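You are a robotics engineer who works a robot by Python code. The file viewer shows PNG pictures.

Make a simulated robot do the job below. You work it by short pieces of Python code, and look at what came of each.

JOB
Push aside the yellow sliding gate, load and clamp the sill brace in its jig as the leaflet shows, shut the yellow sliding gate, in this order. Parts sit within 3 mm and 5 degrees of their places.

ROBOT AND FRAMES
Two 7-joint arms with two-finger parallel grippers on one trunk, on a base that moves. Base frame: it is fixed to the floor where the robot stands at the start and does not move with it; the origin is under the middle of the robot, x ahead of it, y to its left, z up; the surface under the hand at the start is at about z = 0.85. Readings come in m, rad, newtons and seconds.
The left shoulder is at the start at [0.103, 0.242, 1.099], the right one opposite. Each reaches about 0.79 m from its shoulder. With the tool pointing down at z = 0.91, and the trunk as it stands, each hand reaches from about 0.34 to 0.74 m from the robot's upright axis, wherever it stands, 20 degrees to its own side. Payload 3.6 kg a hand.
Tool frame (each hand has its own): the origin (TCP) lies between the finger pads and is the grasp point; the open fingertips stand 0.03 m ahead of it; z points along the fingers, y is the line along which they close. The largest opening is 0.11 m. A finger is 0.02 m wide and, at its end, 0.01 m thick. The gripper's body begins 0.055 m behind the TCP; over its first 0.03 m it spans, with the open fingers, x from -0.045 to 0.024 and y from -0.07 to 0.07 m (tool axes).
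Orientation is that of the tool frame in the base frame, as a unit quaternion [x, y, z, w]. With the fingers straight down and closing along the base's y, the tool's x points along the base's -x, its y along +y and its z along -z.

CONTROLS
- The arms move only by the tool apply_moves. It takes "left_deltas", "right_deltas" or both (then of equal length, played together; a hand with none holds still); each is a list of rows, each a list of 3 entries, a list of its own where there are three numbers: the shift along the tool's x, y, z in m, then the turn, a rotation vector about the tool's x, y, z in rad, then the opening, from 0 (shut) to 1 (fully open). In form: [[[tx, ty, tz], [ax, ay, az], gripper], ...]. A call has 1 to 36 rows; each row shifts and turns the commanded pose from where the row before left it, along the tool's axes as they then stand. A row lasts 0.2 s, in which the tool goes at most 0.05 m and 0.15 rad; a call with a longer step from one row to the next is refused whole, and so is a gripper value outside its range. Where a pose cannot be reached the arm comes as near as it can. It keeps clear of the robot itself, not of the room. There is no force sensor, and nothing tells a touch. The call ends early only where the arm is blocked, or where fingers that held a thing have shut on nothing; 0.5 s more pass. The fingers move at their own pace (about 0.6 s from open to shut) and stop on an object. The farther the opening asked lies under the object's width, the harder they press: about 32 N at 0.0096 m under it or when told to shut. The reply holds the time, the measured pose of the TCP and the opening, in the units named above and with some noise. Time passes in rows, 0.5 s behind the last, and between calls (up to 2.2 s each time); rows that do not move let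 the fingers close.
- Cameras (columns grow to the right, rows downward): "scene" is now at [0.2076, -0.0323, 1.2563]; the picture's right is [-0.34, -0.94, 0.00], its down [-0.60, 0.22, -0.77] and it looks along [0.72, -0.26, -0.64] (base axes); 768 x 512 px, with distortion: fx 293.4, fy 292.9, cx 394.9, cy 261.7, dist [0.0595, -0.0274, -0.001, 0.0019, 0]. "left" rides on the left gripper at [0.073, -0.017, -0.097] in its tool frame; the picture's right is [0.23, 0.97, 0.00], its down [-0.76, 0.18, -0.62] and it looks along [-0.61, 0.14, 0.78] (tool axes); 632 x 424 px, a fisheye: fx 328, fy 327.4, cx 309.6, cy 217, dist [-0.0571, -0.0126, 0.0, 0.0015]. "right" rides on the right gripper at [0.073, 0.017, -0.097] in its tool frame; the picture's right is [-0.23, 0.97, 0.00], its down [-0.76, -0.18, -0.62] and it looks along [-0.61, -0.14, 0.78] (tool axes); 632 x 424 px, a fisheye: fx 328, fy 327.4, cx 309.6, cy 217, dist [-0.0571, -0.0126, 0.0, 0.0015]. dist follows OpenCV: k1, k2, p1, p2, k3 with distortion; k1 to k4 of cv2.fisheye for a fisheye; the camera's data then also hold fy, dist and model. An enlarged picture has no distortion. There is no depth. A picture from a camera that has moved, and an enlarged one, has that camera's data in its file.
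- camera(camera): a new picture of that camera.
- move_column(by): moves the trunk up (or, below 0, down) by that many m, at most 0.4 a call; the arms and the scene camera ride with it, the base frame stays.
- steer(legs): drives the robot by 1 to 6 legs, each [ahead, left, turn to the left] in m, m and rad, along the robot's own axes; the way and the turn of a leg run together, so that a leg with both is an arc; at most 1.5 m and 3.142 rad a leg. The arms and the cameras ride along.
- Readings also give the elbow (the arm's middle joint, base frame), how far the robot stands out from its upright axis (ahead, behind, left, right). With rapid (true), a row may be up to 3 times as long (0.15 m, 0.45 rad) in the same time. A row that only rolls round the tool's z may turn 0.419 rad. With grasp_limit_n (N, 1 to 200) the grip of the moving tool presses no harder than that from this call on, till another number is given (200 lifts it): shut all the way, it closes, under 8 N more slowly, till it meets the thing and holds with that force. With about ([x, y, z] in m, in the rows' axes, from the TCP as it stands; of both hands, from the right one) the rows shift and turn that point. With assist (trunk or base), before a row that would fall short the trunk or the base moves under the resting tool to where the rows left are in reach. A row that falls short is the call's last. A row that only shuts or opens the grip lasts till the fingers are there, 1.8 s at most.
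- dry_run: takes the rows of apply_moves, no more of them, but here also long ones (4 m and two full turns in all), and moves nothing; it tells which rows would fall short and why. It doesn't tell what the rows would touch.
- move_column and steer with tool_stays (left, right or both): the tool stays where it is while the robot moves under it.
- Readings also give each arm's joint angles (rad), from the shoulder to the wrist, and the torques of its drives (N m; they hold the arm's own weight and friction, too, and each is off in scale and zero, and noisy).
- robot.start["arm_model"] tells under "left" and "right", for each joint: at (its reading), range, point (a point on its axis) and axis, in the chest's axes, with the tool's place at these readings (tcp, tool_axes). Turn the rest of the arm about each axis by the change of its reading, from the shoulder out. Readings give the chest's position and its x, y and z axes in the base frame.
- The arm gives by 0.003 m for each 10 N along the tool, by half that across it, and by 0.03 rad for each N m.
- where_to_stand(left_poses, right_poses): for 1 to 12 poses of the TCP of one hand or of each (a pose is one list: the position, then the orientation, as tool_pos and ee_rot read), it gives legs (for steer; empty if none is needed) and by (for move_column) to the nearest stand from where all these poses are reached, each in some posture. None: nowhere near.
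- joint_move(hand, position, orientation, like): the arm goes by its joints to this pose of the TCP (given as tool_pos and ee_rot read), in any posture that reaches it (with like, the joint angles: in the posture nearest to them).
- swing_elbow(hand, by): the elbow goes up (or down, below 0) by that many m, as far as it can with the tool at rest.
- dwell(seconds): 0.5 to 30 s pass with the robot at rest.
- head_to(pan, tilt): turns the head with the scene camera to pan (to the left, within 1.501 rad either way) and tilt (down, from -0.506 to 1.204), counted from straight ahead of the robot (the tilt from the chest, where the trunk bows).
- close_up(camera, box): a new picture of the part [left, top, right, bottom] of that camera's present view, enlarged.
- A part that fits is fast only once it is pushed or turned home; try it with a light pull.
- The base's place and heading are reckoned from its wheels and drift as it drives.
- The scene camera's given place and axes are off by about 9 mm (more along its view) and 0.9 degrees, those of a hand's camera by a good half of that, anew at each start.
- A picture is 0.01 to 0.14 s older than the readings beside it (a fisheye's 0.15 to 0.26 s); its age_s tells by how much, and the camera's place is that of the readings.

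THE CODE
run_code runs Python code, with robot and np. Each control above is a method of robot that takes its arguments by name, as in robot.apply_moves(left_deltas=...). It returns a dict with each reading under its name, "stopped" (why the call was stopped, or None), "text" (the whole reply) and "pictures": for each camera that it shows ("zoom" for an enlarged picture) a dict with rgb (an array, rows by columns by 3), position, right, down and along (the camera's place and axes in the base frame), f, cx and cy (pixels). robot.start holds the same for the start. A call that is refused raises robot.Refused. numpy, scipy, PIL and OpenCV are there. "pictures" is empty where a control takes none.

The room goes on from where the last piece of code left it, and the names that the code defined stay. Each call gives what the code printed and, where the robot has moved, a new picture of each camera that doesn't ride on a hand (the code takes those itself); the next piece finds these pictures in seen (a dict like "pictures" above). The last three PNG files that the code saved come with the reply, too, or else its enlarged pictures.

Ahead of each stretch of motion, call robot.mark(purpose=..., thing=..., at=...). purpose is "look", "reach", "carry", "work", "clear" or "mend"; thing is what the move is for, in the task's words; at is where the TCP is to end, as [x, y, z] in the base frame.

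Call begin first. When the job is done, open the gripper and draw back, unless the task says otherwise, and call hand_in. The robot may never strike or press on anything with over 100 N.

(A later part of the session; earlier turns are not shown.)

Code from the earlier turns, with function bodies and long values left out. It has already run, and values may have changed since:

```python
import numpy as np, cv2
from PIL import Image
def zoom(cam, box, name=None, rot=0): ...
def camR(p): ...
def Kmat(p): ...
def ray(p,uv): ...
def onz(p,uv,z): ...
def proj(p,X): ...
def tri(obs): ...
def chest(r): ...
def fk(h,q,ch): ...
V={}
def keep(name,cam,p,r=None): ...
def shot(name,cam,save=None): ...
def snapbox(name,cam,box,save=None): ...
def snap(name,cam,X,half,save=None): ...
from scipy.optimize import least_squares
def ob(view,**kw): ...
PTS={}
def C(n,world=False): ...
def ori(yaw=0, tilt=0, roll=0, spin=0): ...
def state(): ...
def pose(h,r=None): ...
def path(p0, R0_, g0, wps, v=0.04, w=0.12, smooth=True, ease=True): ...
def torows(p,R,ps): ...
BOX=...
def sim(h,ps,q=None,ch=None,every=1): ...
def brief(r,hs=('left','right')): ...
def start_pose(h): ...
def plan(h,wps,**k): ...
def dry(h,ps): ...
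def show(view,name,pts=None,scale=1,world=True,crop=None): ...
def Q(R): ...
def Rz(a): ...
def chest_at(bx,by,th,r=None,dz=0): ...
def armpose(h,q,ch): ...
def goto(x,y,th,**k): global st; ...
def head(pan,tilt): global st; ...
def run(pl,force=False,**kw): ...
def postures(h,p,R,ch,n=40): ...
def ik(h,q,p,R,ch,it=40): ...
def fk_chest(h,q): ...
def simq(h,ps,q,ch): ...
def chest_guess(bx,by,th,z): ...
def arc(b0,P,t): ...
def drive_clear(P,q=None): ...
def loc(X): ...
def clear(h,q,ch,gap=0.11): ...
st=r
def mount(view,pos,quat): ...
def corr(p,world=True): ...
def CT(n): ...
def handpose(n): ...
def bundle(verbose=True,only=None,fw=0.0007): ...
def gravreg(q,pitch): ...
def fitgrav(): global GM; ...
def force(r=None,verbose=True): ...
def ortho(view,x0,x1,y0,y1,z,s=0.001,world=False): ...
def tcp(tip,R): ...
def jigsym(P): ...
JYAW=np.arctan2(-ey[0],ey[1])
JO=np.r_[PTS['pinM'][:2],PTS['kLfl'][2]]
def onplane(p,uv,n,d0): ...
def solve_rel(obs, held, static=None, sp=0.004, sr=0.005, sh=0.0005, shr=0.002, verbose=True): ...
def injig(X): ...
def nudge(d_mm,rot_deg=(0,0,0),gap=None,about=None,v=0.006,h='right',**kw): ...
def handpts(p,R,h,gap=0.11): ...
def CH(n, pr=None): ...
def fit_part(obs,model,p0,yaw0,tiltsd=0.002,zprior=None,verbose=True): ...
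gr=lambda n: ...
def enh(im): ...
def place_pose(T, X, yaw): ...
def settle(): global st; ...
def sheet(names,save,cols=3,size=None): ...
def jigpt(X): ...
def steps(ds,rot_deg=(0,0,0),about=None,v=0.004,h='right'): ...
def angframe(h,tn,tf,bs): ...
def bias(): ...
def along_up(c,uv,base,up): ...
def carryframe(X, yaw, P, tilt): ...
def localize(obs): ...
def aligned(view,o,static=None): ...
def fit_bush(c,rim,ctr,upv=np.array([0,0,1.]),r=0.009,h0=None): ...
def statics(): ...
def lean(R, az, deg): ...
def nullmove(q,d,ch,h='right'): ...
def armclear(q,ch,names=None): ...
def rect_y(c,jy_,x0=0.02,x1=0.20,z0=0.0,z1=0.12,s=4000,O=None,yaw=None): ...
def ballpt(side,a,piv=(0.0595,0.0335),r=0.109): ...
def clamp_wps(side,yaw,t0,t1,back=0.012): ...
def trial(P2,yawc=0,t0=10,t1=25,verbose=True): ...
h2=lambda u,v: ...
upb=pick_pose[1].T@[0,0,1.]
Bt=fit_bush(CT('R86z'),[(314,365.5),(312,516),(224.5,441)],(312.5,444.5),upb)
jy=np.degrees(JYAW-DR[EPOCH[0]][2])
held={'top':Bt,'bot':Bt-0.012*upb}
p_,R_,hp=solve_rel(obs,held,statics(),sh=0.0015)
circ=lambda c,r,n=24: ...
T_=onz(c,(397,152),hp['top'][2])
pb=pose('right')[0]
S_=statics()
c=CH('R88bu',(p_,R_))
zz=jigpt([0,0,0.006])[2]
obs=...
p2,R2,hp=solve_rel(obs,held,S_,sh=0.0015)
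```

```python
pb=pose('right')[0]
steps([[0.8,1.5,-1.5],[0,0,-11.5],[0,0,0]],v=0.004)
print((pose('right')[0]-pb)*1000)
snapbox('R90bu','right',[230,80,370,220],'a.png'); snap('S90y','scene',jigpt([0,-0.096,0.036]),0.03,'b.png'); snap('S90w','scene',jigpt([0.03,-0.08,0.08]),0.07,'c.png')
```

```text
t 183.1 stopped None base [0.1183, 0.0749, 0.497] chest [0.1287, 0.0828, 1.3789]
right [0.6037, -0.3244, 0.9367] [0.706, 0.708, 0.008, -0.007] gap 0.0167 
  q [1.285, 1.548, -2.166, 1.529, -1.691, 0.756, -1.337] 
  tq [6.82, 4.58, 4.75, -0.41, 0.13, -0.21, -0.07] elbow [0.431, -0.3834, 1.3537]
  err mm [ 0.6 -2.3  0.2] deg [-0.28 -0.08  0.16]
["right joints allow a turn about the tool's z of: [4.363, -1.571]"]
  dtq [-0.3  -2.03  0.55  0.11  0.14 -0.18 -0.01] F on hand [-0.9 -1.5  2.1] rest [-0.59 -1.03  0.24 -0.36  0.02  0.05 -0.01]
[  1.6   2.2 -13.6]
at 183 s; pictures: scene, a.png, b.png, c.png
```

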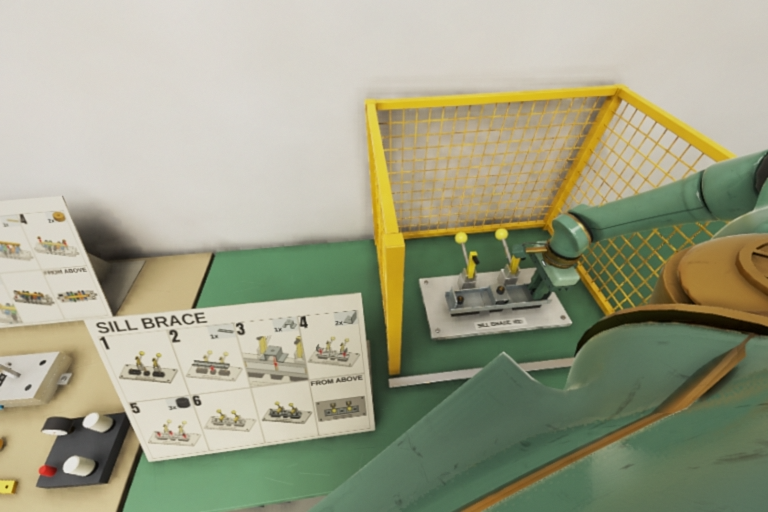

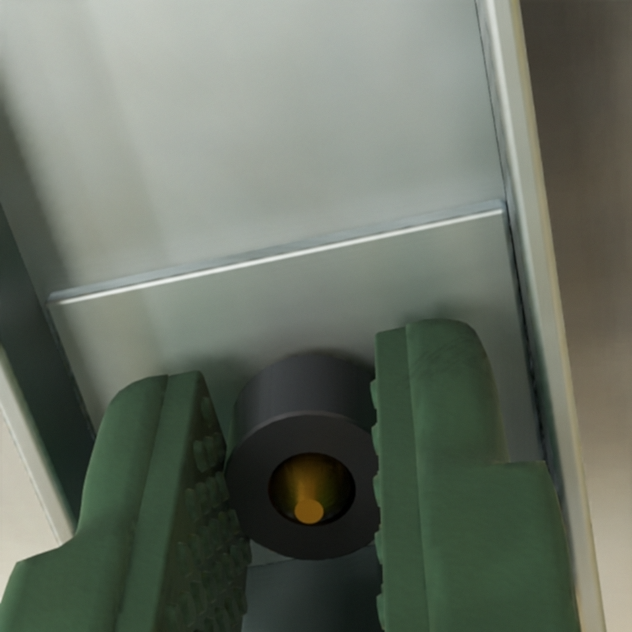

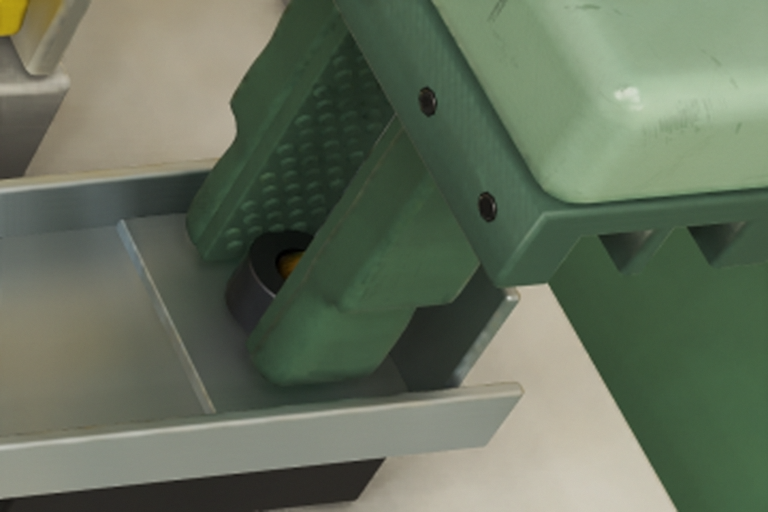

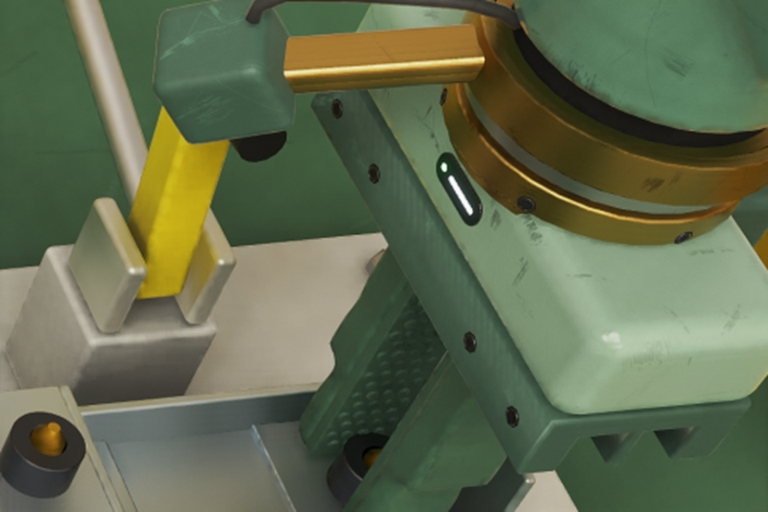

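```python
pb=pose('right')[0]
steps([[0,0,-4],[0,0,0]],v=0.003)
print((pose('right')[0]-pb)*1000)
snapbox('R91bu','right',[230,80,370,220],'a.png'); snap('S91y','scene',jigpt([0,-0.096,0.036]),0.03,'b.png'); shot('R91','right','c.png')
```

```text
t 184.0 stopped None base [0.1183, 0.0749, 0.497] chest [0.1284, 0.0833, 1.379]
right [0.6031, -0.3256, 0.9339] [0.707, 0.708, 0.009, -0.007] gap 0.0167 
  q [1.276, 1.543, -2.168, 1.522, -1.684, 0.742, -1.333] 
  tq [3.94, 4.48, 3.11, -0.53, 0.15, 0.04, -0.08] elbow [0.432, -0.3824, 1.3545]
  err mm [ 0.  -3.5  1.4] deg [-0.2  -0.16  0.08]
["right joints allow a turn about the tool's z of: [4.363, -1.571]"]
  dtq [-3.2  -2.3  -1.02  0.02  0.16  0.07 -0.02] F on hand [ 0.2 -0.8  8.2] rest [-1.62 -1.08  0.48 -0.58  0.08  0.05 -0.02]
[-0.6 -1.2 -2.8]
at 184 s; pictures: scene, a.png, b.png, c.png
```

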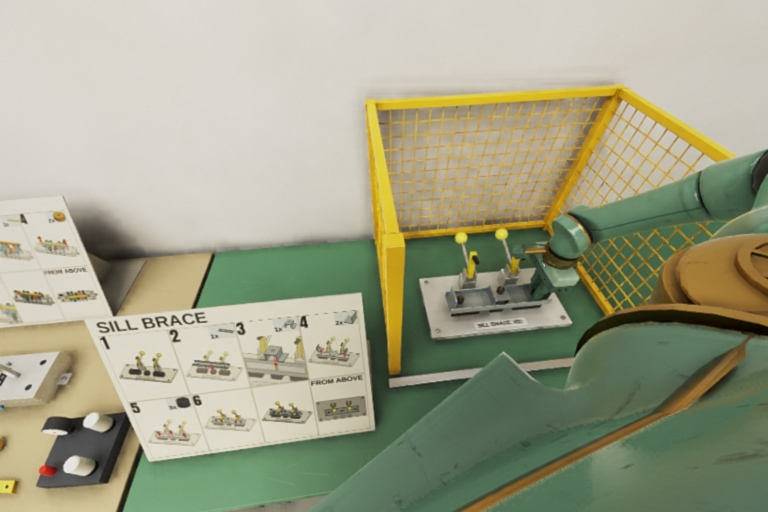

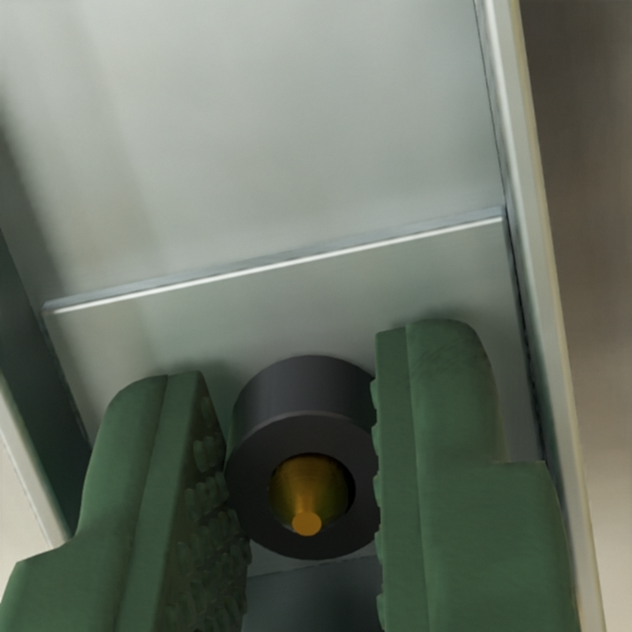

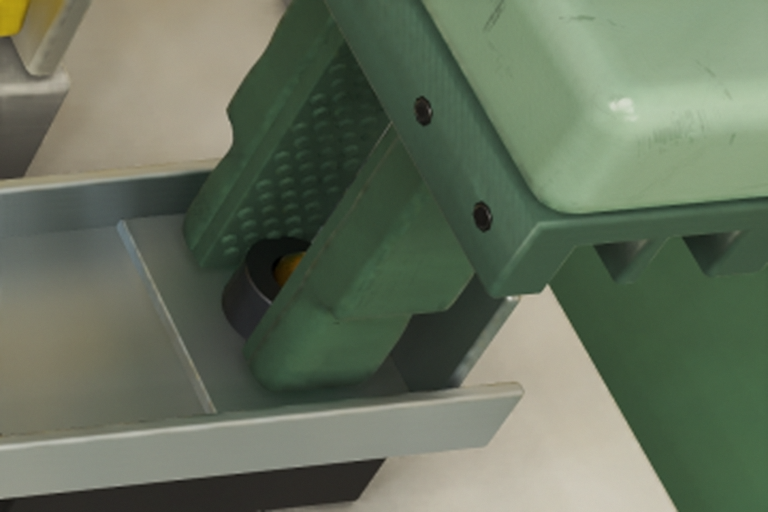

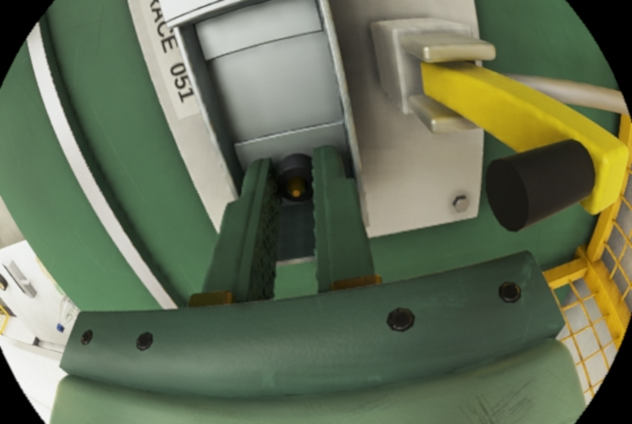

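```python
def jw(X): return JO+Rz(JYAW)@np.array(X,float)
def injw(X): return (Rz(-JYAW)@(X-JO)*1000).round(1)
KN={k:PTS[k] for k in ['bFL','bBL','bBR','bFR','cFL','cFR','cBL','cBR']}; KN.update(pinLc=jw([0,0.0958,0.0248]),pinRc=jw([0,-0.0958,0.0248]),pinMc=jw([0,0,0.0516]))
OB={'S87jig':{'bFL':h2(269.5,817),'bBL':h2(172,411),'bBR':h2(1085,322),'bFR':h2(1296,702),'BL':h2(465,44),'pinRc':h2(1080,479),'pinLc':h2(461,544),'pinMc':h2(801,456),'padL':h2(599,252),'padR':h2(977,215)},
 'R87jig':{'bFL':h2(146,348),'bBL':h2(626,230),'bBR':h2(928,1073),'bFR':h2(618,1189),'BL':h2(994,556),'BR':h2(1076,878),'pinRc':h2(688,1072),'pinLc':h2(434,551),'pinMc':h2(582,868),'padL':h2(653,686),'padR':h2(793,1019)},
 'S82z':{'bBR':(668,322),'BL':(221,76),'BR':(471,77),'pinRc':(643,441),'pinLc':(175,438),'pinMc':(432,403),'padL':(294,238),'padR':(582,240)},
 'R48cl':{'bFR':(143,324),'bBR':(358,521),'BL':(564,546),'BR':(451.5,594),'pinLc':(459.5,178),'pinMc':(285,284),'pinRc':(224,379),'padL':(401,349),'padR':(245,461)}}
def bundle(OB,KN,init):
    vs=list(OB); nm=list(init); D=[]
    for i,v in enumerate(vs):
        c=C(v,True)
        for k,uv in OB[v].items(): D.append((i,k,c['position'],ray(c,uv)[1],c['f']))
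    def res(x,rep=False):
        out=[]
        for i in range(len(vs)): out+=[x[6*i:6*i+3]/0.004,x[6*i+3:6*i+6]/0.008]
        for i,k,o,d,f in D:
            X=KN[k] if k in KN else init[k]+x[6*len(vs)+3*nm.index(k):][:3]
            e=cv2.Rodrigues(x[6*i+3:6*i+6].copy())[0].T@(X-o-x[6*i:6*i+3]); L=np.linalg.norm(e); e=e-L*d
            if rep: print(f'{vs[i]}.{k}:{np.linalg.norm(e)*1000:.1f}',end=' ')
            out.append(e/np.hypot(L/f*0.8,0.0003))
        return np.concatenate(out)
    s=least_squares(res,np.zeros(6*len(vs)+3*len(nm)),x_scale=0.001,loss='soft_l1',f_scale=2); res(s.x,True); print()
    cams={}
    for i,v in enumerate(vs):
        c=dict(C(v,True)); Rr=cv2.Rodrigues(s.x[6*i+3:6*i+6].copy())[0]; c['position']=c['position']+s.x[6*i:6*i+3]
        for k in ('right','down','along'): c[k]=Rr@c[k]
        cams[v]=c
    return cams,{k:init[k]+s.x[6*len(vs)+3*j:][:3] for j,k in enumerate(nm)}
cams,pp=bundle(OB,KN,{'BL':PTS['ballL'],'BR':PTS['ballR'],'padL':jw([0.04,0.057,0.098]),'padR':jw([0.04,-0.057,0.098])})
print({k:injw(v) for k,v in pp.items()})
print('ball dia',77/cams['S82z']['f']*np.linalg.norm(pp['BR']-cams['S82z']['position']), 42.5/cams['R87jig']['f']*(pp['BR']-cams['R87jig']['position'])@cams['R87jig']['along'])
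a=rect_y(cams['R48cl'],-0.0568); b=rect_y(cams['R48cl'],-0.0568+0.007); c_=rect_y(CH('R88cl',(p_,R_)),-0.0568,O=loc(JO),yaw=np.radians(jy)); d=rect_y(cams['R48cl'],-0.0568+0.0145)
Image.fromarray(np.vstack([np.hstack([a,b]),np.hstack([c_,d])])).save('a.png')
```

```text
S87jig.bFL:0.4 S87jig.bBL:0.1 S87jig.bBR:0.1 S87jig.bFR:0.4 S87jig.BL:0.2 S87jig.pinRc:0.4 S87jig.pinLc:0.1 S87jig.pinMc:0.9 S87jig.padL:0.3 S87jig.padR:0.1 R87jig.bFL:0.2 R87jig.bBL:0.5 R87jig.bBR:0.1 R87jig.bFR:0.2 R87jig.BL:0.2 R87jig.BR:0.3 R87jig.pinRc:0.4 R87jig.pinLc:0.2 R87jig.pinMc:0.4 R87jig.padL:0.3 R87jig.padR:0.1 S82z.bBR:0.0 S82z.BL:0.1 S82z.BR:0.1 S82z.pinRc:0.6 S82z.pinLc:0.4 S82z.pinMc:0.7 S82z.padL:0.2 S82z.padR:0.1 R48cl.bFR:0.5 R48cl.bBR:0.8 R48cl.BL:0.2 R48cl.BR:0.4 R48cl.pinLc:0.2 R48cl.pinMc:1.0 R48cl.pinRc:0.6 R48cl.padL:0.4 R48cl.padR:0.1 
{'BL': array([165.5,  56.2,  63.7]), 'BR': array([165.6, -57.1,  64.5]), 'padL': array([45.8, 56.3, 98.7]), 'padR': array([ 45.7, -56.4,  99.2])}
ball dia 0.038038707991415094 0.03276920090519541
at 184 s; pictures: a.png
```

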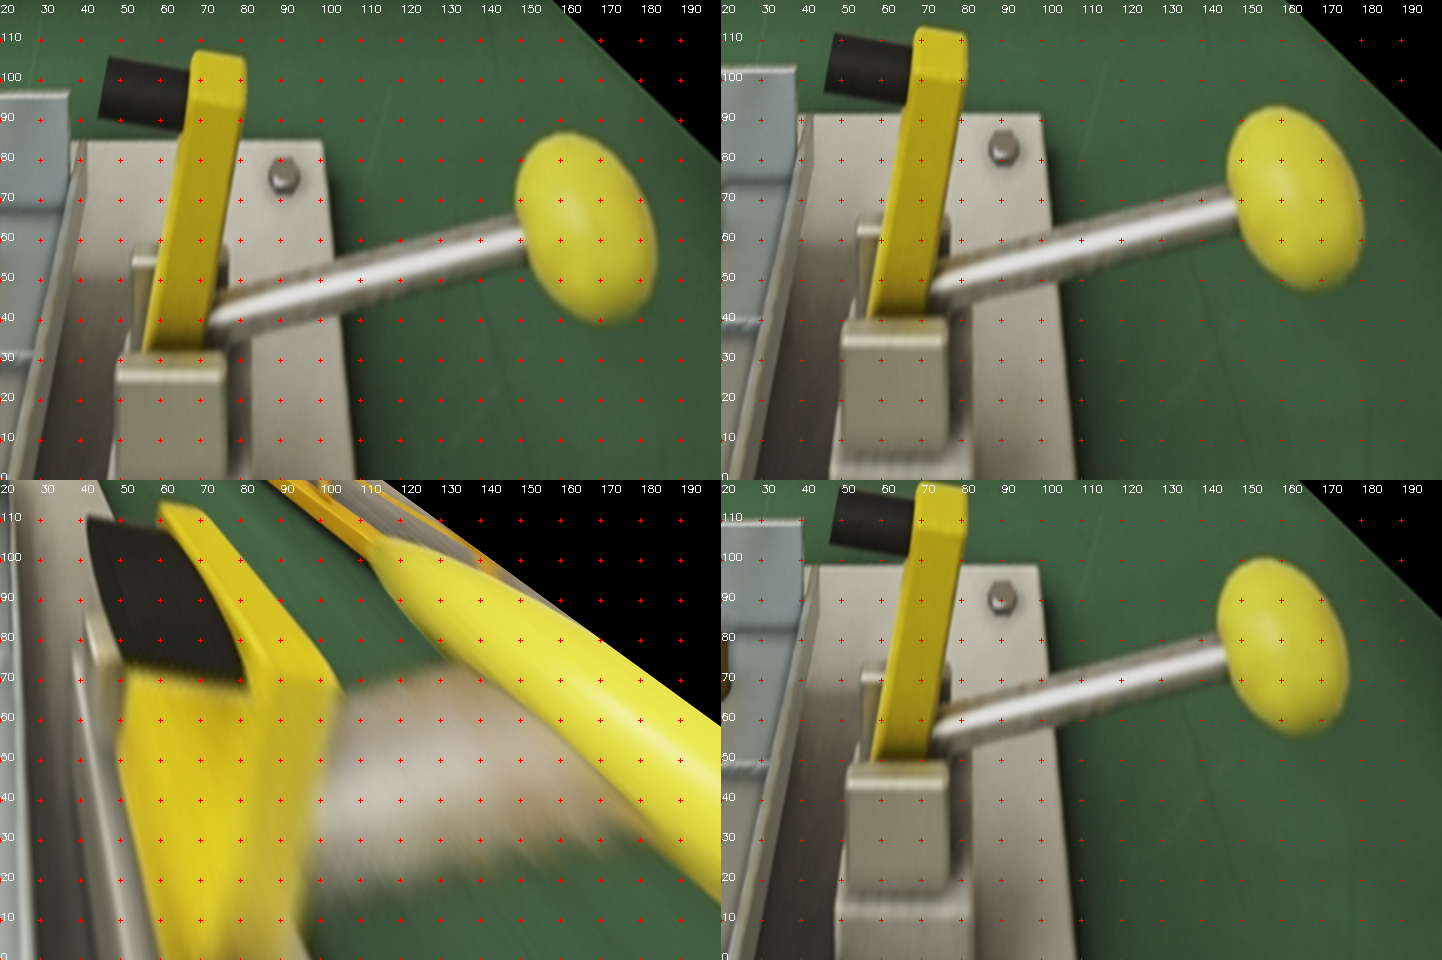

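```python
PIV=np.array([0.0635,0.0317]); RB=0.107; A0=17.6
def ballpt(side,a,dr=0): return jigpt([PIV[0]+(RB+dr)*np.cos(np.radians(a)),side*0.0566-0.0003,PIV[1]+(RB+dr)*np.sin(np.radians(a))])
OFF=np.array([0.0053,-0.0035,-0.0005])
def Rcl(a,t0=14,t1=25): return ori(-180+jy,-(t0+(t1-t0)*(a-A0)/100))
p0,R0_=start_pose('right'); pa=pose('right')[0]
top=p0+[0,-0.003,0.05]
ps1=[(p0+[0,-0.001,0.002],R0_,0.024)]+path(p0+[0,-0.001,0.002],R0_,0.024,[(top,R0_,0.026)],v=0.02)
Rb=Rcl(A0); gb=ballpt(-1,A0)-0.010*Rb[:,2]-OFF; hov=gb-0.06*Rb[:,2]
w2=[(top+[0.03,0.005,0.08],ori(-122,-4),0.04),(hov+[-0.02,0,0.04],Rb,0.056),(hov,Rb,0.056)]
ps2=path(top,R0_,0.026,w2,v=0.035,w=0.14)
q=sim('right',ps1+ps2)
kb={k:BOX.pop(k) for k in ['ballL','ballR']}
for side in (-1,1):
    w=[(ballpt(side,a)-0.010*Rcl(a)[:,2],Rcl(a),0.032) for a in np.linspace(A0,A0+102,12)]
    q,t=simq('right',w,q,chest(st)); print(t,armclear(q,chest(st)))
BOX.update(kb); dry('right',ps1+ps2)
```

```text
0 [ 0.603 -0.323  0.935] [ 1.28  1.54 -2.17  1.53 -1.68  0.74 -1.33] 0.0 el [ 0.43 -0.38  1.35] (0.0, 'armR', 'hand')
1 [ 0.603 -0.323  0.943] [ 1.29  1.57 -2.15  1.55 -1.71  0.78 -1.34] 0.0 el [ 0.43 -0.38  1.36] (0.001, 'armR', 'hand')
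2 [ 0.603 -0.324  0.959] [ 1.32  1.61 -2.12  1.59 -1.76  0.85 -1.35] 0.0 el [ 0.42 -0.39  1.36] (0.017, 'armR', 'hand')
3 [ 0.603 -0.325  0.975] [ 1.35  1.66 -2.09  1.63 -1.8   0.92 -1.37] 0.0 el [ 0.41 -0.4   1.37] (0.022, 'armR', 'hand')
4 [ 0.603 -0.325  0.983] [ 1.36  1.68 -2.07  1.64 -1.82  0.96 -1.38] 0.0 el [ 0.4  -0.4   1.37] (0.022, 'armR', 'hand')
5 [ 0.607 -0.325  0.992] [ 1.37  1.7  -2.05  1.65 -1.83  1.   -1.33] 0.0 el [ 0.4  -0.4   1.37] (0.02, 'armR', 'hand')
6 [ 0.614 -0.323  1.012] [ 1.4   1.72 -2.    1.67 -1.85  1.07 -1.23] 0.0 el [ 0.39 -0.41  1.37] (0.018, 'armR', 'hand')
7 [ 0.621 -0.322  1.031] [ 1.42  1.75 -1.95  1.68 -1.87  1.15 -1.13] 0.0 el [ 0.38 -0.41  1.37] (0.02, 'armR', 'hand')
8 [ 0.629 -0.321  1.049] [ 1.45  1.76 -1.91  1.69 -1.89  1.21 -1.03] 0.0 el [ 0.38 -0.41  1.37] (0.032, 'armR', 'hand')
9 [ 0.639 -0.318  1.06 ] [ 1.46  1.76 -1.88  1.68 -1.9   1.24 -0.9 ] 0.0 el [ 0.38 -0.41  1.37] (0.042, 'armR', 'hand')
10 [ 0.651 -0.315  1.063] [ 1.48  1.74 -1.89  1.67 -1.9   1.22 -0.76] 0.0 el [ 0.39 -0.41  1.37] (0.038, 'armR', 'hand')
11 [ 0.664 -0.311  1.063] [ 1.49  1.72 -1.89  1.64 -1.9   1.19 -0.61] 0.0 el [ 0.39 -0.4   1.37] (0.035, 'armR', 'hand')
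12 [ 0.677 -0.306  1.063] [ 1.5   1.69 -1.9   1.62 -1.9   1.17 -0.45] 0.0 el [ 0.4  -0.4   1.37] (0.034, 'armR', 'hand')
13 [ 0.69  -0.302  1.063] [ 1.51  1.66 -1.91  1.6  -1.91  1.14 -0.29] 0.0 el [ 0.41 -0.4   1.37] (0.035, 'armR', 'hand')
14 [ 0.703 -0.298  1.063] [ 1.52  1.63 -1.91  1.58 -1.93  1.12 -0.13] 0.0 el [ 0.42 -0.39  1.37] (0.039, 'armR', 'hand')
15 [ 0.716 -0.294  1.063] [ 1.52  1.6  -1.92  1.55 -1.95  1.1   0.04] 0.0 el [ 0.43 -0.39  1.37] (0.046, 'armR', 'hand')
16 [ 0.729 -0.291  1.056] [ 1.51  1.55 -1.93  1.51 -1.94  1.06  0.17] 0.0 el [ 0.44 -0.38  1.37] (0.055, 'armR', 'hand')
17 [ 0.743 -0.29   1.038] [ 1.47  1.48 -1.96  1.42 -1.89  0.98  0.23] 0.0 el [ 0.45 -0.37  1.36] (0.039, 'ballR', 'hand')
18 [ 0.751 -0.29   1.023] [ 1.44  1.43 -1.98  1.35 -1.83  0.92  0.22] 0.0 el [ 0.47 -0.36  1.36] (0.026, 'ballR', 'hand')
clear (0.019, 'armR', 'hand') jm [1.49 0.69 0.44 0.5  0.32 2.01 2.14] e 0.000 q2max 1.87 end [ 1.46  1.87 -2.13  2.01 -2.54  0.76  0.87] {'upper': (0.08, 'gate'), 'fore': (0.054, 'gate'), 'wrist': (0.128, 'armR')}
clear (0.018, 'armL', 'hand') jm [1.3  0.96 0.3  0.35 0.04 1.8  1.79] e 0.000 q2max 1.61 end [ 1.6   1.61 -2.27  2.17 -2.82  1.06  1.21] {'upper': (0.063, 'gate'), 'fore': (0.071, 'gate'), 'wrist': (0.128, 'armL')}
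every row is in reach
at 184 s; pictures: scene
```

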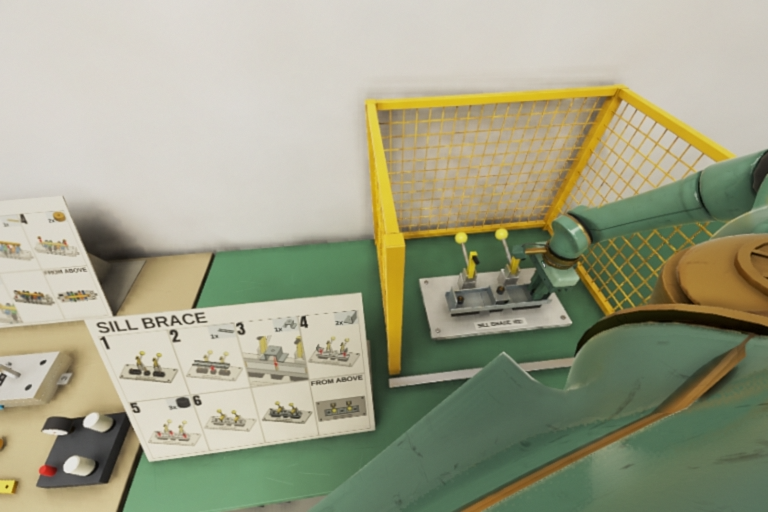

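```python
robot.mark(purpose='clear',thing='bushing on the right pin',at=[float(x) for x in top])
run({'right':ps1})
snap('S92z','scene',jigpt([0.0,0,0.02]),0.10,'c.png'); snap('R92z','right',jigpt([0,-0.0958,0.015]),0.04)
robot.mark(purpose='reach',thing="right toggle clamp's ball",at=[float(x) for x in gb])
run({'right':ps2+[ps2[-1]]}); force()
shot('R93','right','a.png'); snap('R93z','right',ballpt(-1,A0),0.05); snap('S93z','scene',ballpt(-1,A0)+[-0.03,0,0.02],0.09,'b.png')
```

```text
t 185.4 stopped None base [0.1183, 0.0749, 0.497] chest [0.1287, 0.083, 1.3789]
right [0.6021, -0.3293, 0.9833] [0.706, 0.708, 0.012, -0.008] gap 0.0244 
  q [1.326, 1.684, -2.046, 1.641, -1.81, 0.941, -1.391] 
  tq [5.82, 6.21, 5.77, -0.08, -0.03, 0.03, -0.09] elbow [0.4012, -0.4017, 1.3672]
  err mm [-1.  -4.2  0.8] deg [ 0.12 -0.33  0.16]
["right joints allow a turn about the tool's z of: [4.363, -1.571]"]
t 188.7 stopped None base [0.1183, 0.0749, 0.497] chest [0.1286, 0.0829, 1.3789]
right [0.7529, -0.2895, 1.0222] [0.993, -0.002, 0.121, 0.0] gap 0.0555 
  q [1.304, 1.433, -1.819, 1.344, -1.861, 0.949, 0.218] 
  tq [12.05, 7.24, 6.0, -0.34, -0.15, -0.33, -0.03] elbow [0.4666, -0.3547, 1.3511]
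  err mm [ 1.9  0.1 -0.5] deg [ 0.03  0.11 -0.22]
["right joints allow a turn about the tool's z of: [2.793, -3.142]"]
  dtq [ 0.73  0.94 -0.11  0.38 -0.08 -0.16  0.03] F on hand [-0.7  0.1  0.1] rest [ 0.54  0.99 -0.29  0.5  -0.03 -0.05  0.03]
at 189 s; pictures: scene, c.png, a.png, b.png
```

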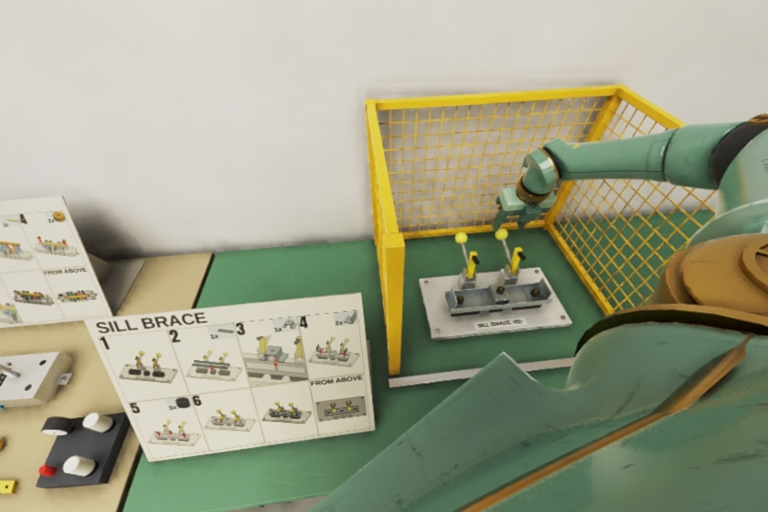

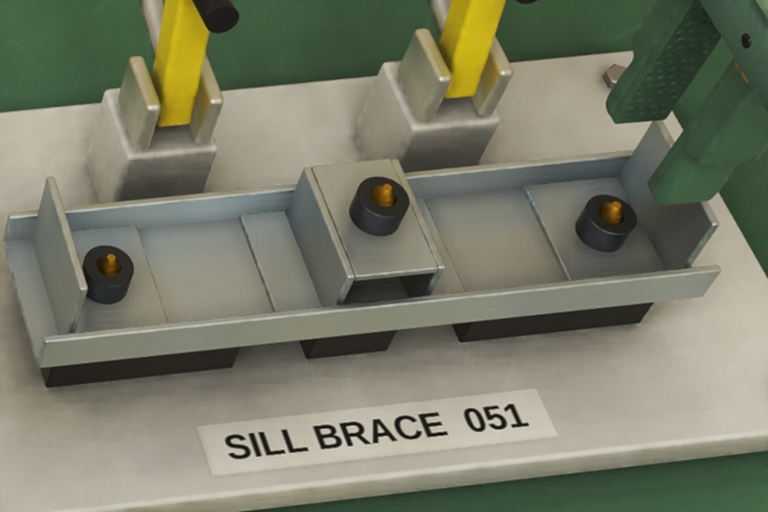

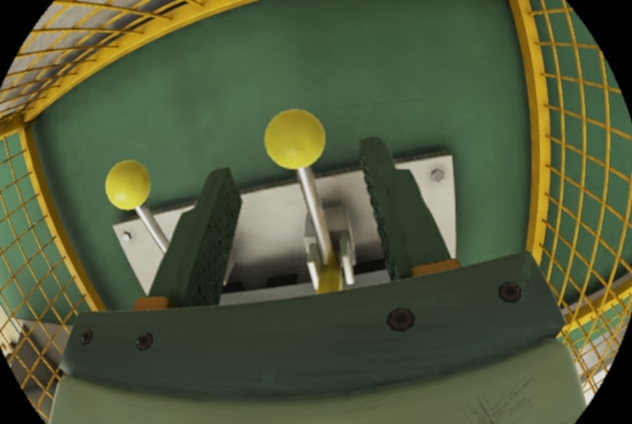

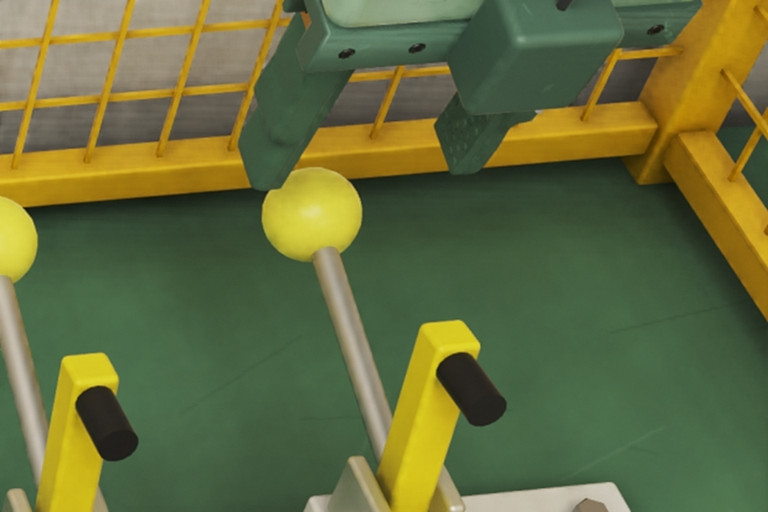

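```python
def ballfit(view,uv,rpx):
    c=CT(view) if V[view]['cam']=='right' else C(view); im=V[view]['rgb'].astype(float); Y=cv2.GaussianBlur((im[...,0]-im[...,2]).astype(np.float32),(0,0),0.7); pts=[]
    for a in np.linspace(0,2*np.pi,72,endpoint=False):
        rs=np.linspace(0.7*rpx,1.35*rpx,120); u=(uv[0]+rs*np.cos(a)).astype(np.float32); v=(uv[1]+rs*np.sin(a)).astype(np.float32)
        pr=cv2.remap(Y,u[None],v[None],cv2.INTER_LINEAR)[0]; g=np.convolve(np.gradient(pr),np.ones(5)/5,'same'); i=g.argmin(); pts.append((u[i],v[i]))
    D=np.array([ray(c,p)[1] for p in pts]); d0=ray(c,uv)[1]
    s=least_squares(lambda x:(np.arccos(np.clip(D@(x[:3]/np.linalg.norm(x[:3])),-1,1))-x[3])*c['f'],np.r_[d0,rpx/c['f']],loss='cauchy',f_scale=0.7,x_scale=1e-3)
    d=s.x[:3]/np.linalg.norm(s.x[:3]); return c['position'],d,s.x[3],(abs(s.fun)<1).mean()
o,d,al,fr=ballfit('R93',(295,139),30); print(o+d*0.016/np.sin(al),fr)
o2,d2,al2,fr=ballfit('R93',(128,184),23); print(o2+d2*0.016/np.sin(al2),fr)
o3,d3,al3,fr=ballfit('S93z',(312,214),48); print('dia',2*np.sin(al3)*np.linalg.norm(ballpt(-1,A0)-o3),fr)
S_=statics(); S_['pinBL']=ballpt(1,A0); S_['pinBR']=ballpt(-1,A0)
p3,R3,_=solve_rel({'R93':{'pinBR':proj(CT('R93'),o+d*0.2)[0],'pinBL':proj(CT('R93'),o+d2*0.2)[0],'bBR':(437.5,176),'bBL':(126,237),'cBL':(113,225),'cBR':(452,155)}},{},S_)
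print('ball in tool',R3.T@(ballpt(-1,A0)-p3))
```

```text
[-0.0005 -0.0028  0.0669] 1.0
[-0.0012 -0.1156  0.0673] 1.0
dia 0.032072574899407263 0.625
R93.pinBR:0.0 R93.pinBL:0.2 R93.bBR:0.5 R93.bBL:0.6 R93.cBL:0.7 R93.cBR:0.7 
hand true-reading mm [ 5.  -6.6 -1.5] deg [ 0.07 -0.02 -0.01] in hand [0. 0. 0.] [0. 0. 0.] sd [0.73 0.75 0.92]
ball in tool [-0.0011 -0.0029  0.0682]
at 189 s; pictures: none, as the robot has not moved
```

```python
p0,R0_=start_pose('right'); g=p0+R0_@np.array([-0.0007,-0.0028,0.0573])
ps=plan('right',[(g,R0_,0.05)],v=0.018)
run({'right':ps+[(g,R0_,0.0),(g,R0_,0.0)]}); force()
shot('R94','right','a.png'); snap('S94z','scene',ballpt(-1,A0)+[-0.05,0,0.02],0.10,'b.png')
```

```text
t 190.7 stopped None base [0.1183, 0.0749, 0.497] chest [0.1288, 0.0821, 1.3789]
right [0.7648, -0.2881, 0.9662] [0.993, 0.0, 0.122, -0.002] gap 0.0315 
  q [1.215, 1.281, -1.906, 1.133, -1.648, 0.763, 0.168] 
  tq [12.17, 11.09, 4.3, -3.36, -0.47, -0.16, -0.1] elbow [0.4898, -0.3273, 1.3268]
  err mm [ 0.6 -1.3 -0.7] deg [ 0.23 -0.01  0.03]
["right joints allow a turn about the tool's z of: [2.793, -3.142]"]
  dtq [-0.84  3.26 -0.56 -1.89 -0.42  0.01 -0.04] F on hand [-0.1  3.9 -1.5] rest [-0.57  0.62  0.04 -0.12  0.09 -0.04 -0.04]
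at 191 s; pictures: scene, a.png, b.png
```

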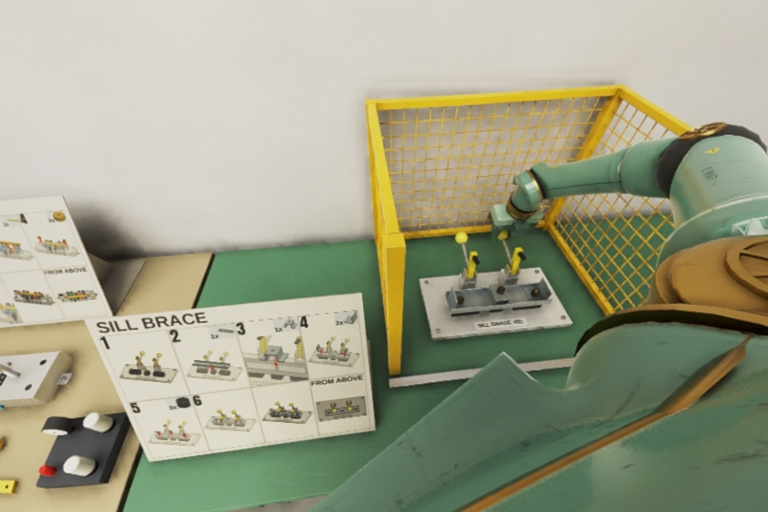

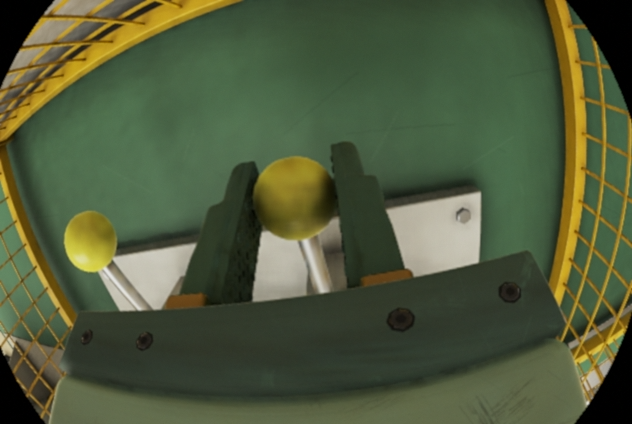

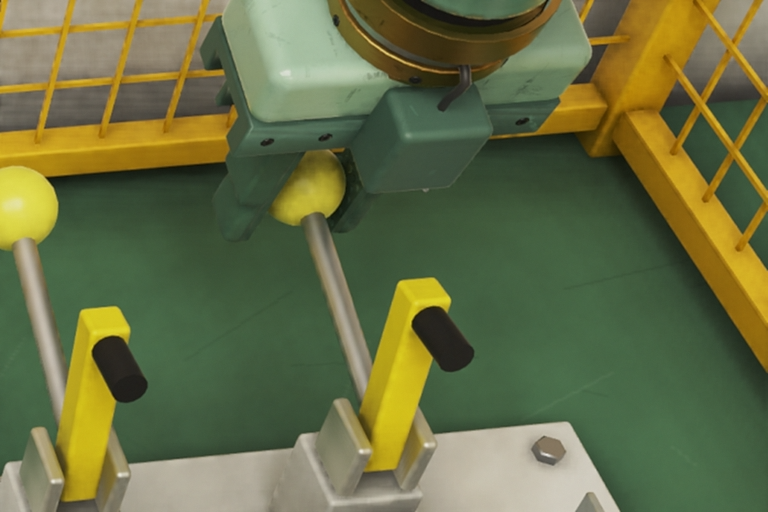

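```python
def ball_in_hand(n):
    shot(n,'right'); o,d,al,fr=ballfit(n,(295,198),41); X=o+d*0.016/np.sin(al); print('ball in tool',(X*1000).round(1),round(fr,2)); return X
Bh=ball_in_hand('R94b')
def arc_setup(side):
    global ARC
    p,R=start_pose('right'); pr,Rr=pose('right'); c=p.copy(); c[[0,2]]=(p[[0,2]]+pr[[0,2]])/2
    ARC=dict(side=side,off=c+R@Bh-ballpt(side,A0),Bh=Bh.copy(),a=A0); print(ARC)
def arc_rows(a1,n,t1=20,hold=1):
    a0=ARC['a']; wt=np.ones(n); 
    if n>2: wt[0]=wt[-1]=0.5
    ps=[]
    for a in a0+(a1-a0)*np.cumsum(wt)/wt.sum():
        Rk=Rcl(a,14,t1); ps.append((ballpt(ARC['side'],a)+ARC['off']-Rk@ARC['Bh'],Rk,0.0))
    return ps+[ps[-1]]*hold
def arc_to(a1,n,**k):
    run({'right':arc_rows(a1,n,**k)}); ARC['a']=a1; F=force(); a=np.radians(a1)
    print('radial',(F[0]*np.cos(a)+F[2]*np.sin(a)).round(1),'tangential',(-F[0]*np.sin(a)+F[2]*np.cos(a)).round(1)); return F
arc_setup(-1); ARC['off'][1]+=0.0008
robot.mark(purpose='work',thing='right toggle clamp',at=[float(x) for x in arc_rows(A0+100,3)[-1][0]])
arc_to(A0+45,8); ball_in_hand('R95'); Image.fromarray(V['R95']['rgb']).save('a.png'); snap('S95z','scene',jigpt([0.06,-0.04,0.06]),0.11,'b.png')
```

```text
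ball in tool [-0.1 -0.7 11. ] 0.75
{'side': -1, 'off': array([-0.0062,  0.007 ,  0.0016]), 'Bh': array([-0.0001, -0.0007,  0.011 ]), 'a': 17.6}
t 192.7 stopped None base [0.1183, 0.0749, 0.497] chest [0.1294, 0.085, 1.3797]
right [0.7131, -0.2868, 1.0277] [0.989, 0.0, 0.149, -0.001] gap 0.0315 
  q [1.34, 1.578, -1.873, 1.595, -2.03, 0.881, 0.424] 
  tq [5.86, 8.95, 4.4, -1.58, -0.37, 0.64, -0.13] elbow [0.43, -0.3861, 1.3631]
  err mm [ 1.9 -0.8 -1.4] deg [ 0.11 -0.44  0.02]
["right joints allow a turn about the tool's z of: [2.443, -3.316]"]
  dtq [-2.85  3.4  -1.96 -1.42 -0.27  0.83 -0.07] F on hand [2.8 4.7 0.9] rest [-0.79  0.64  0.1   0.04  0.03 -0.04 -0.07]
radial 2.0 tangential -2.1
ball in tool [-0.2 -0.8 11.2] 0.79
at 193 s; pictures: scene, a.png, b.png
```

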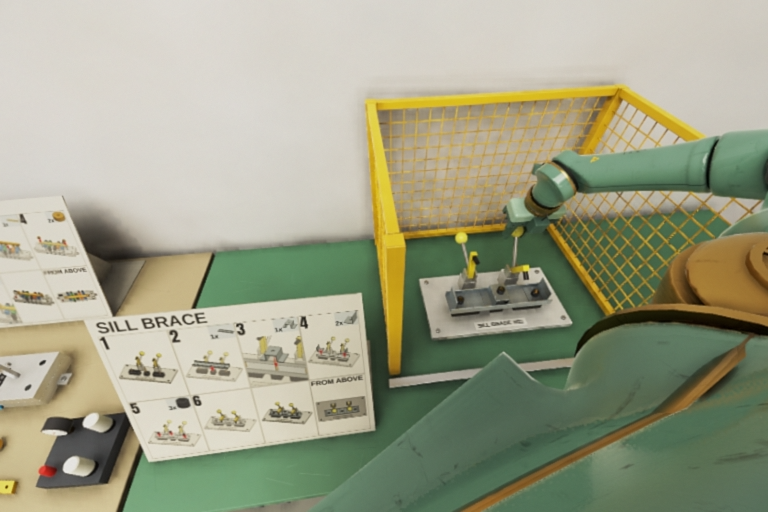

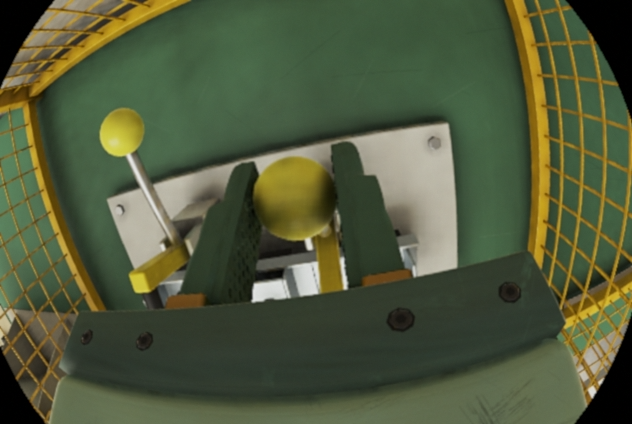

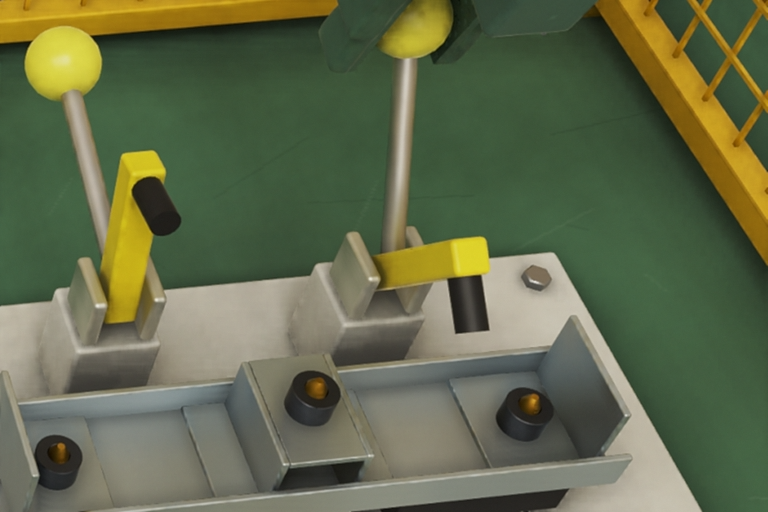

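```python
ARC['off'][1]+=0.0008
arc_to(A0+97,9); ball_in_hand('R96'); Image.fromarray(V['R96']['rgb']).save('a.png'); snap('S96z','scene',jigpt([0.02,-0.05,0.04]),0.07,'b.png'); snap('L96z','left',jigpt([0.02,-0.05,0.04]),0.1,'c.png')
```

```text
t 195.0 stopped None base [0.1182, 0.0749, 0.497] chest [0.1278, 0.0836, 1.3801]
right [0.613, -0.2877, 1.0293] [0.985, 0.001, 0.171, 0.002] gap 0.0315 
  q [1.328, 1.834, -1.967, 1.997, -2.372, 0.829, 0.744] 
  tq [4.57, 4.66, 7.17, -0.22, -0.53, -0.73, -0.1] elbow [0.3587, -0.4169, 1.3827]
  err mm [-3.9 -2.5 -1.9] deg [-0.25  0.12  0.08]
["right joints allow a turn about the tool's z of: [3.142, -4.014]"]
  dtq [ 0.95 -0.75  1.49 -1.2  -0.38 -0.55 -0.04] F on hand [-4.8  0.   1.6] rest [-0.24 -0.1   0.2  -0.29  0.08 -0.01 -0.04]
radial 3.4 tangential 3.7
ball in tool [-0.7 -1.2 12.5] 0.78
at 195 s; pictures: scene, a.png, b.png, c.png
```

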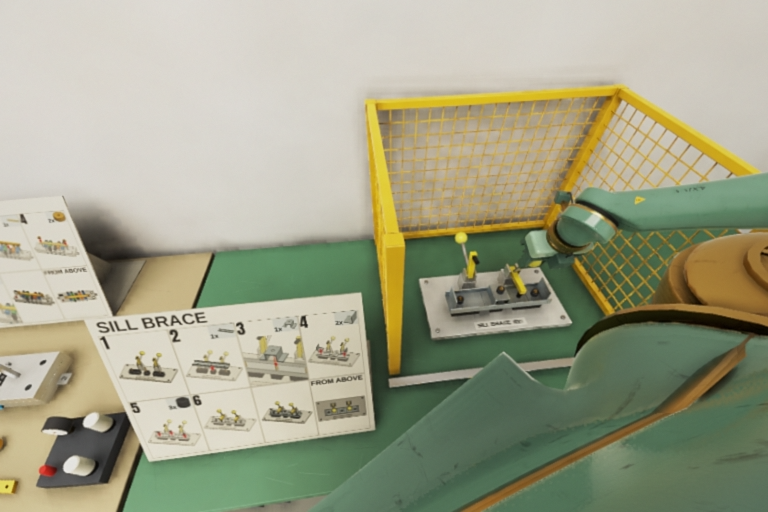

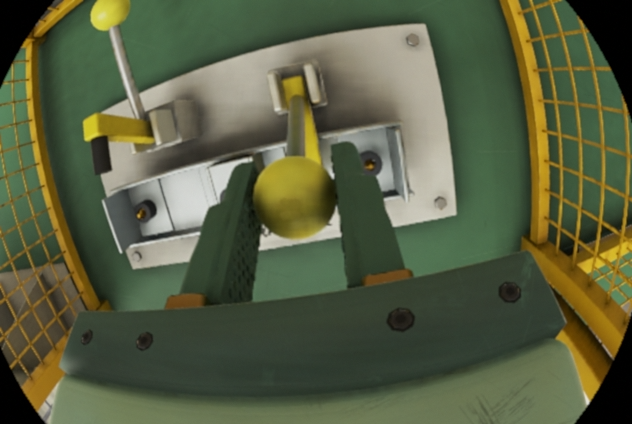

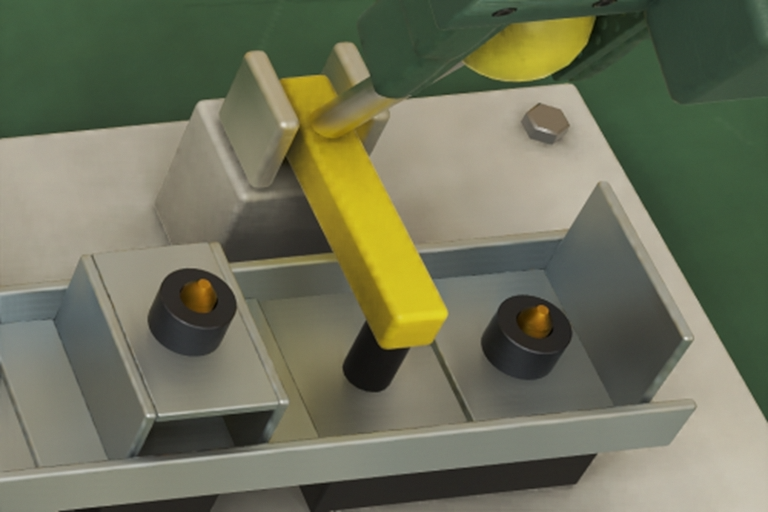

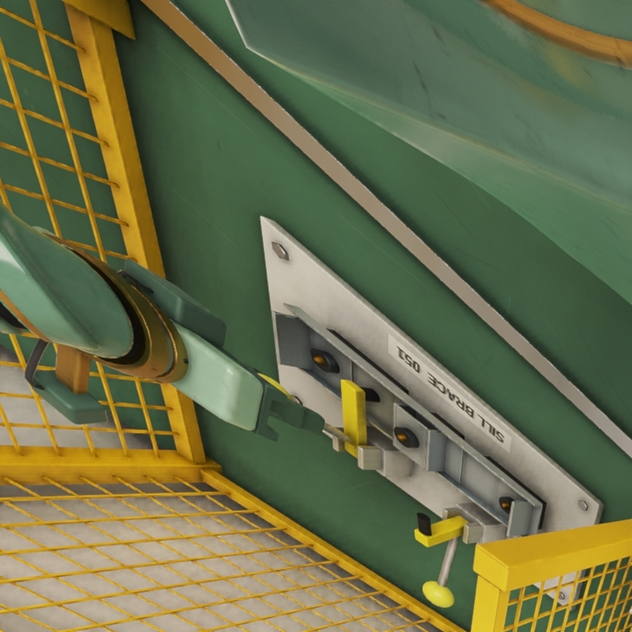

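```python
arc_to(A0+102.5,2); ball_in_hand('R97'); snap('S97z','scene',jigpt([0.02,-0.05,0.04]),0.07,'b.png')
```

```text
t 195.7 stopped None base [0.1185, 0.0748, 0.499] chest [0.1295, 0.0831, 1.3805]
right [0.6123, -0.288, 1.0291] [0.984, 0.001, 0.18, 0.001] gap 0.0315 
  q [1.326, 1.847, -1.979, 2.012, -2.41, 0.812, 0.782] 
  tq [-4.24, 5.47, -0.65, 3.29, 1.27, 1.14, -0.16] elbow [0.3552, -0.4209, 1.3828]
  err mm [ 4.6 -2.8  2.7] deg [-0.13 -0.58  0.1 ]
["right joints allow a turn about the tool's z of: [3.142, -4.887]"]
  dtq [-7.57  0.03 -6.24  2.26  1.42  1.32 -0.1 ] F on hand [ 8.7 -1.5 10.5] rest [-2.51  0.61  0.12  0.32 -0.08 -0.06 -0.1 ]
radial 4.8 tangential -12.8
ball in tool [-0.7 -1.2 12.4] 0.79
at 196 s; pictures: scene, b.png
```

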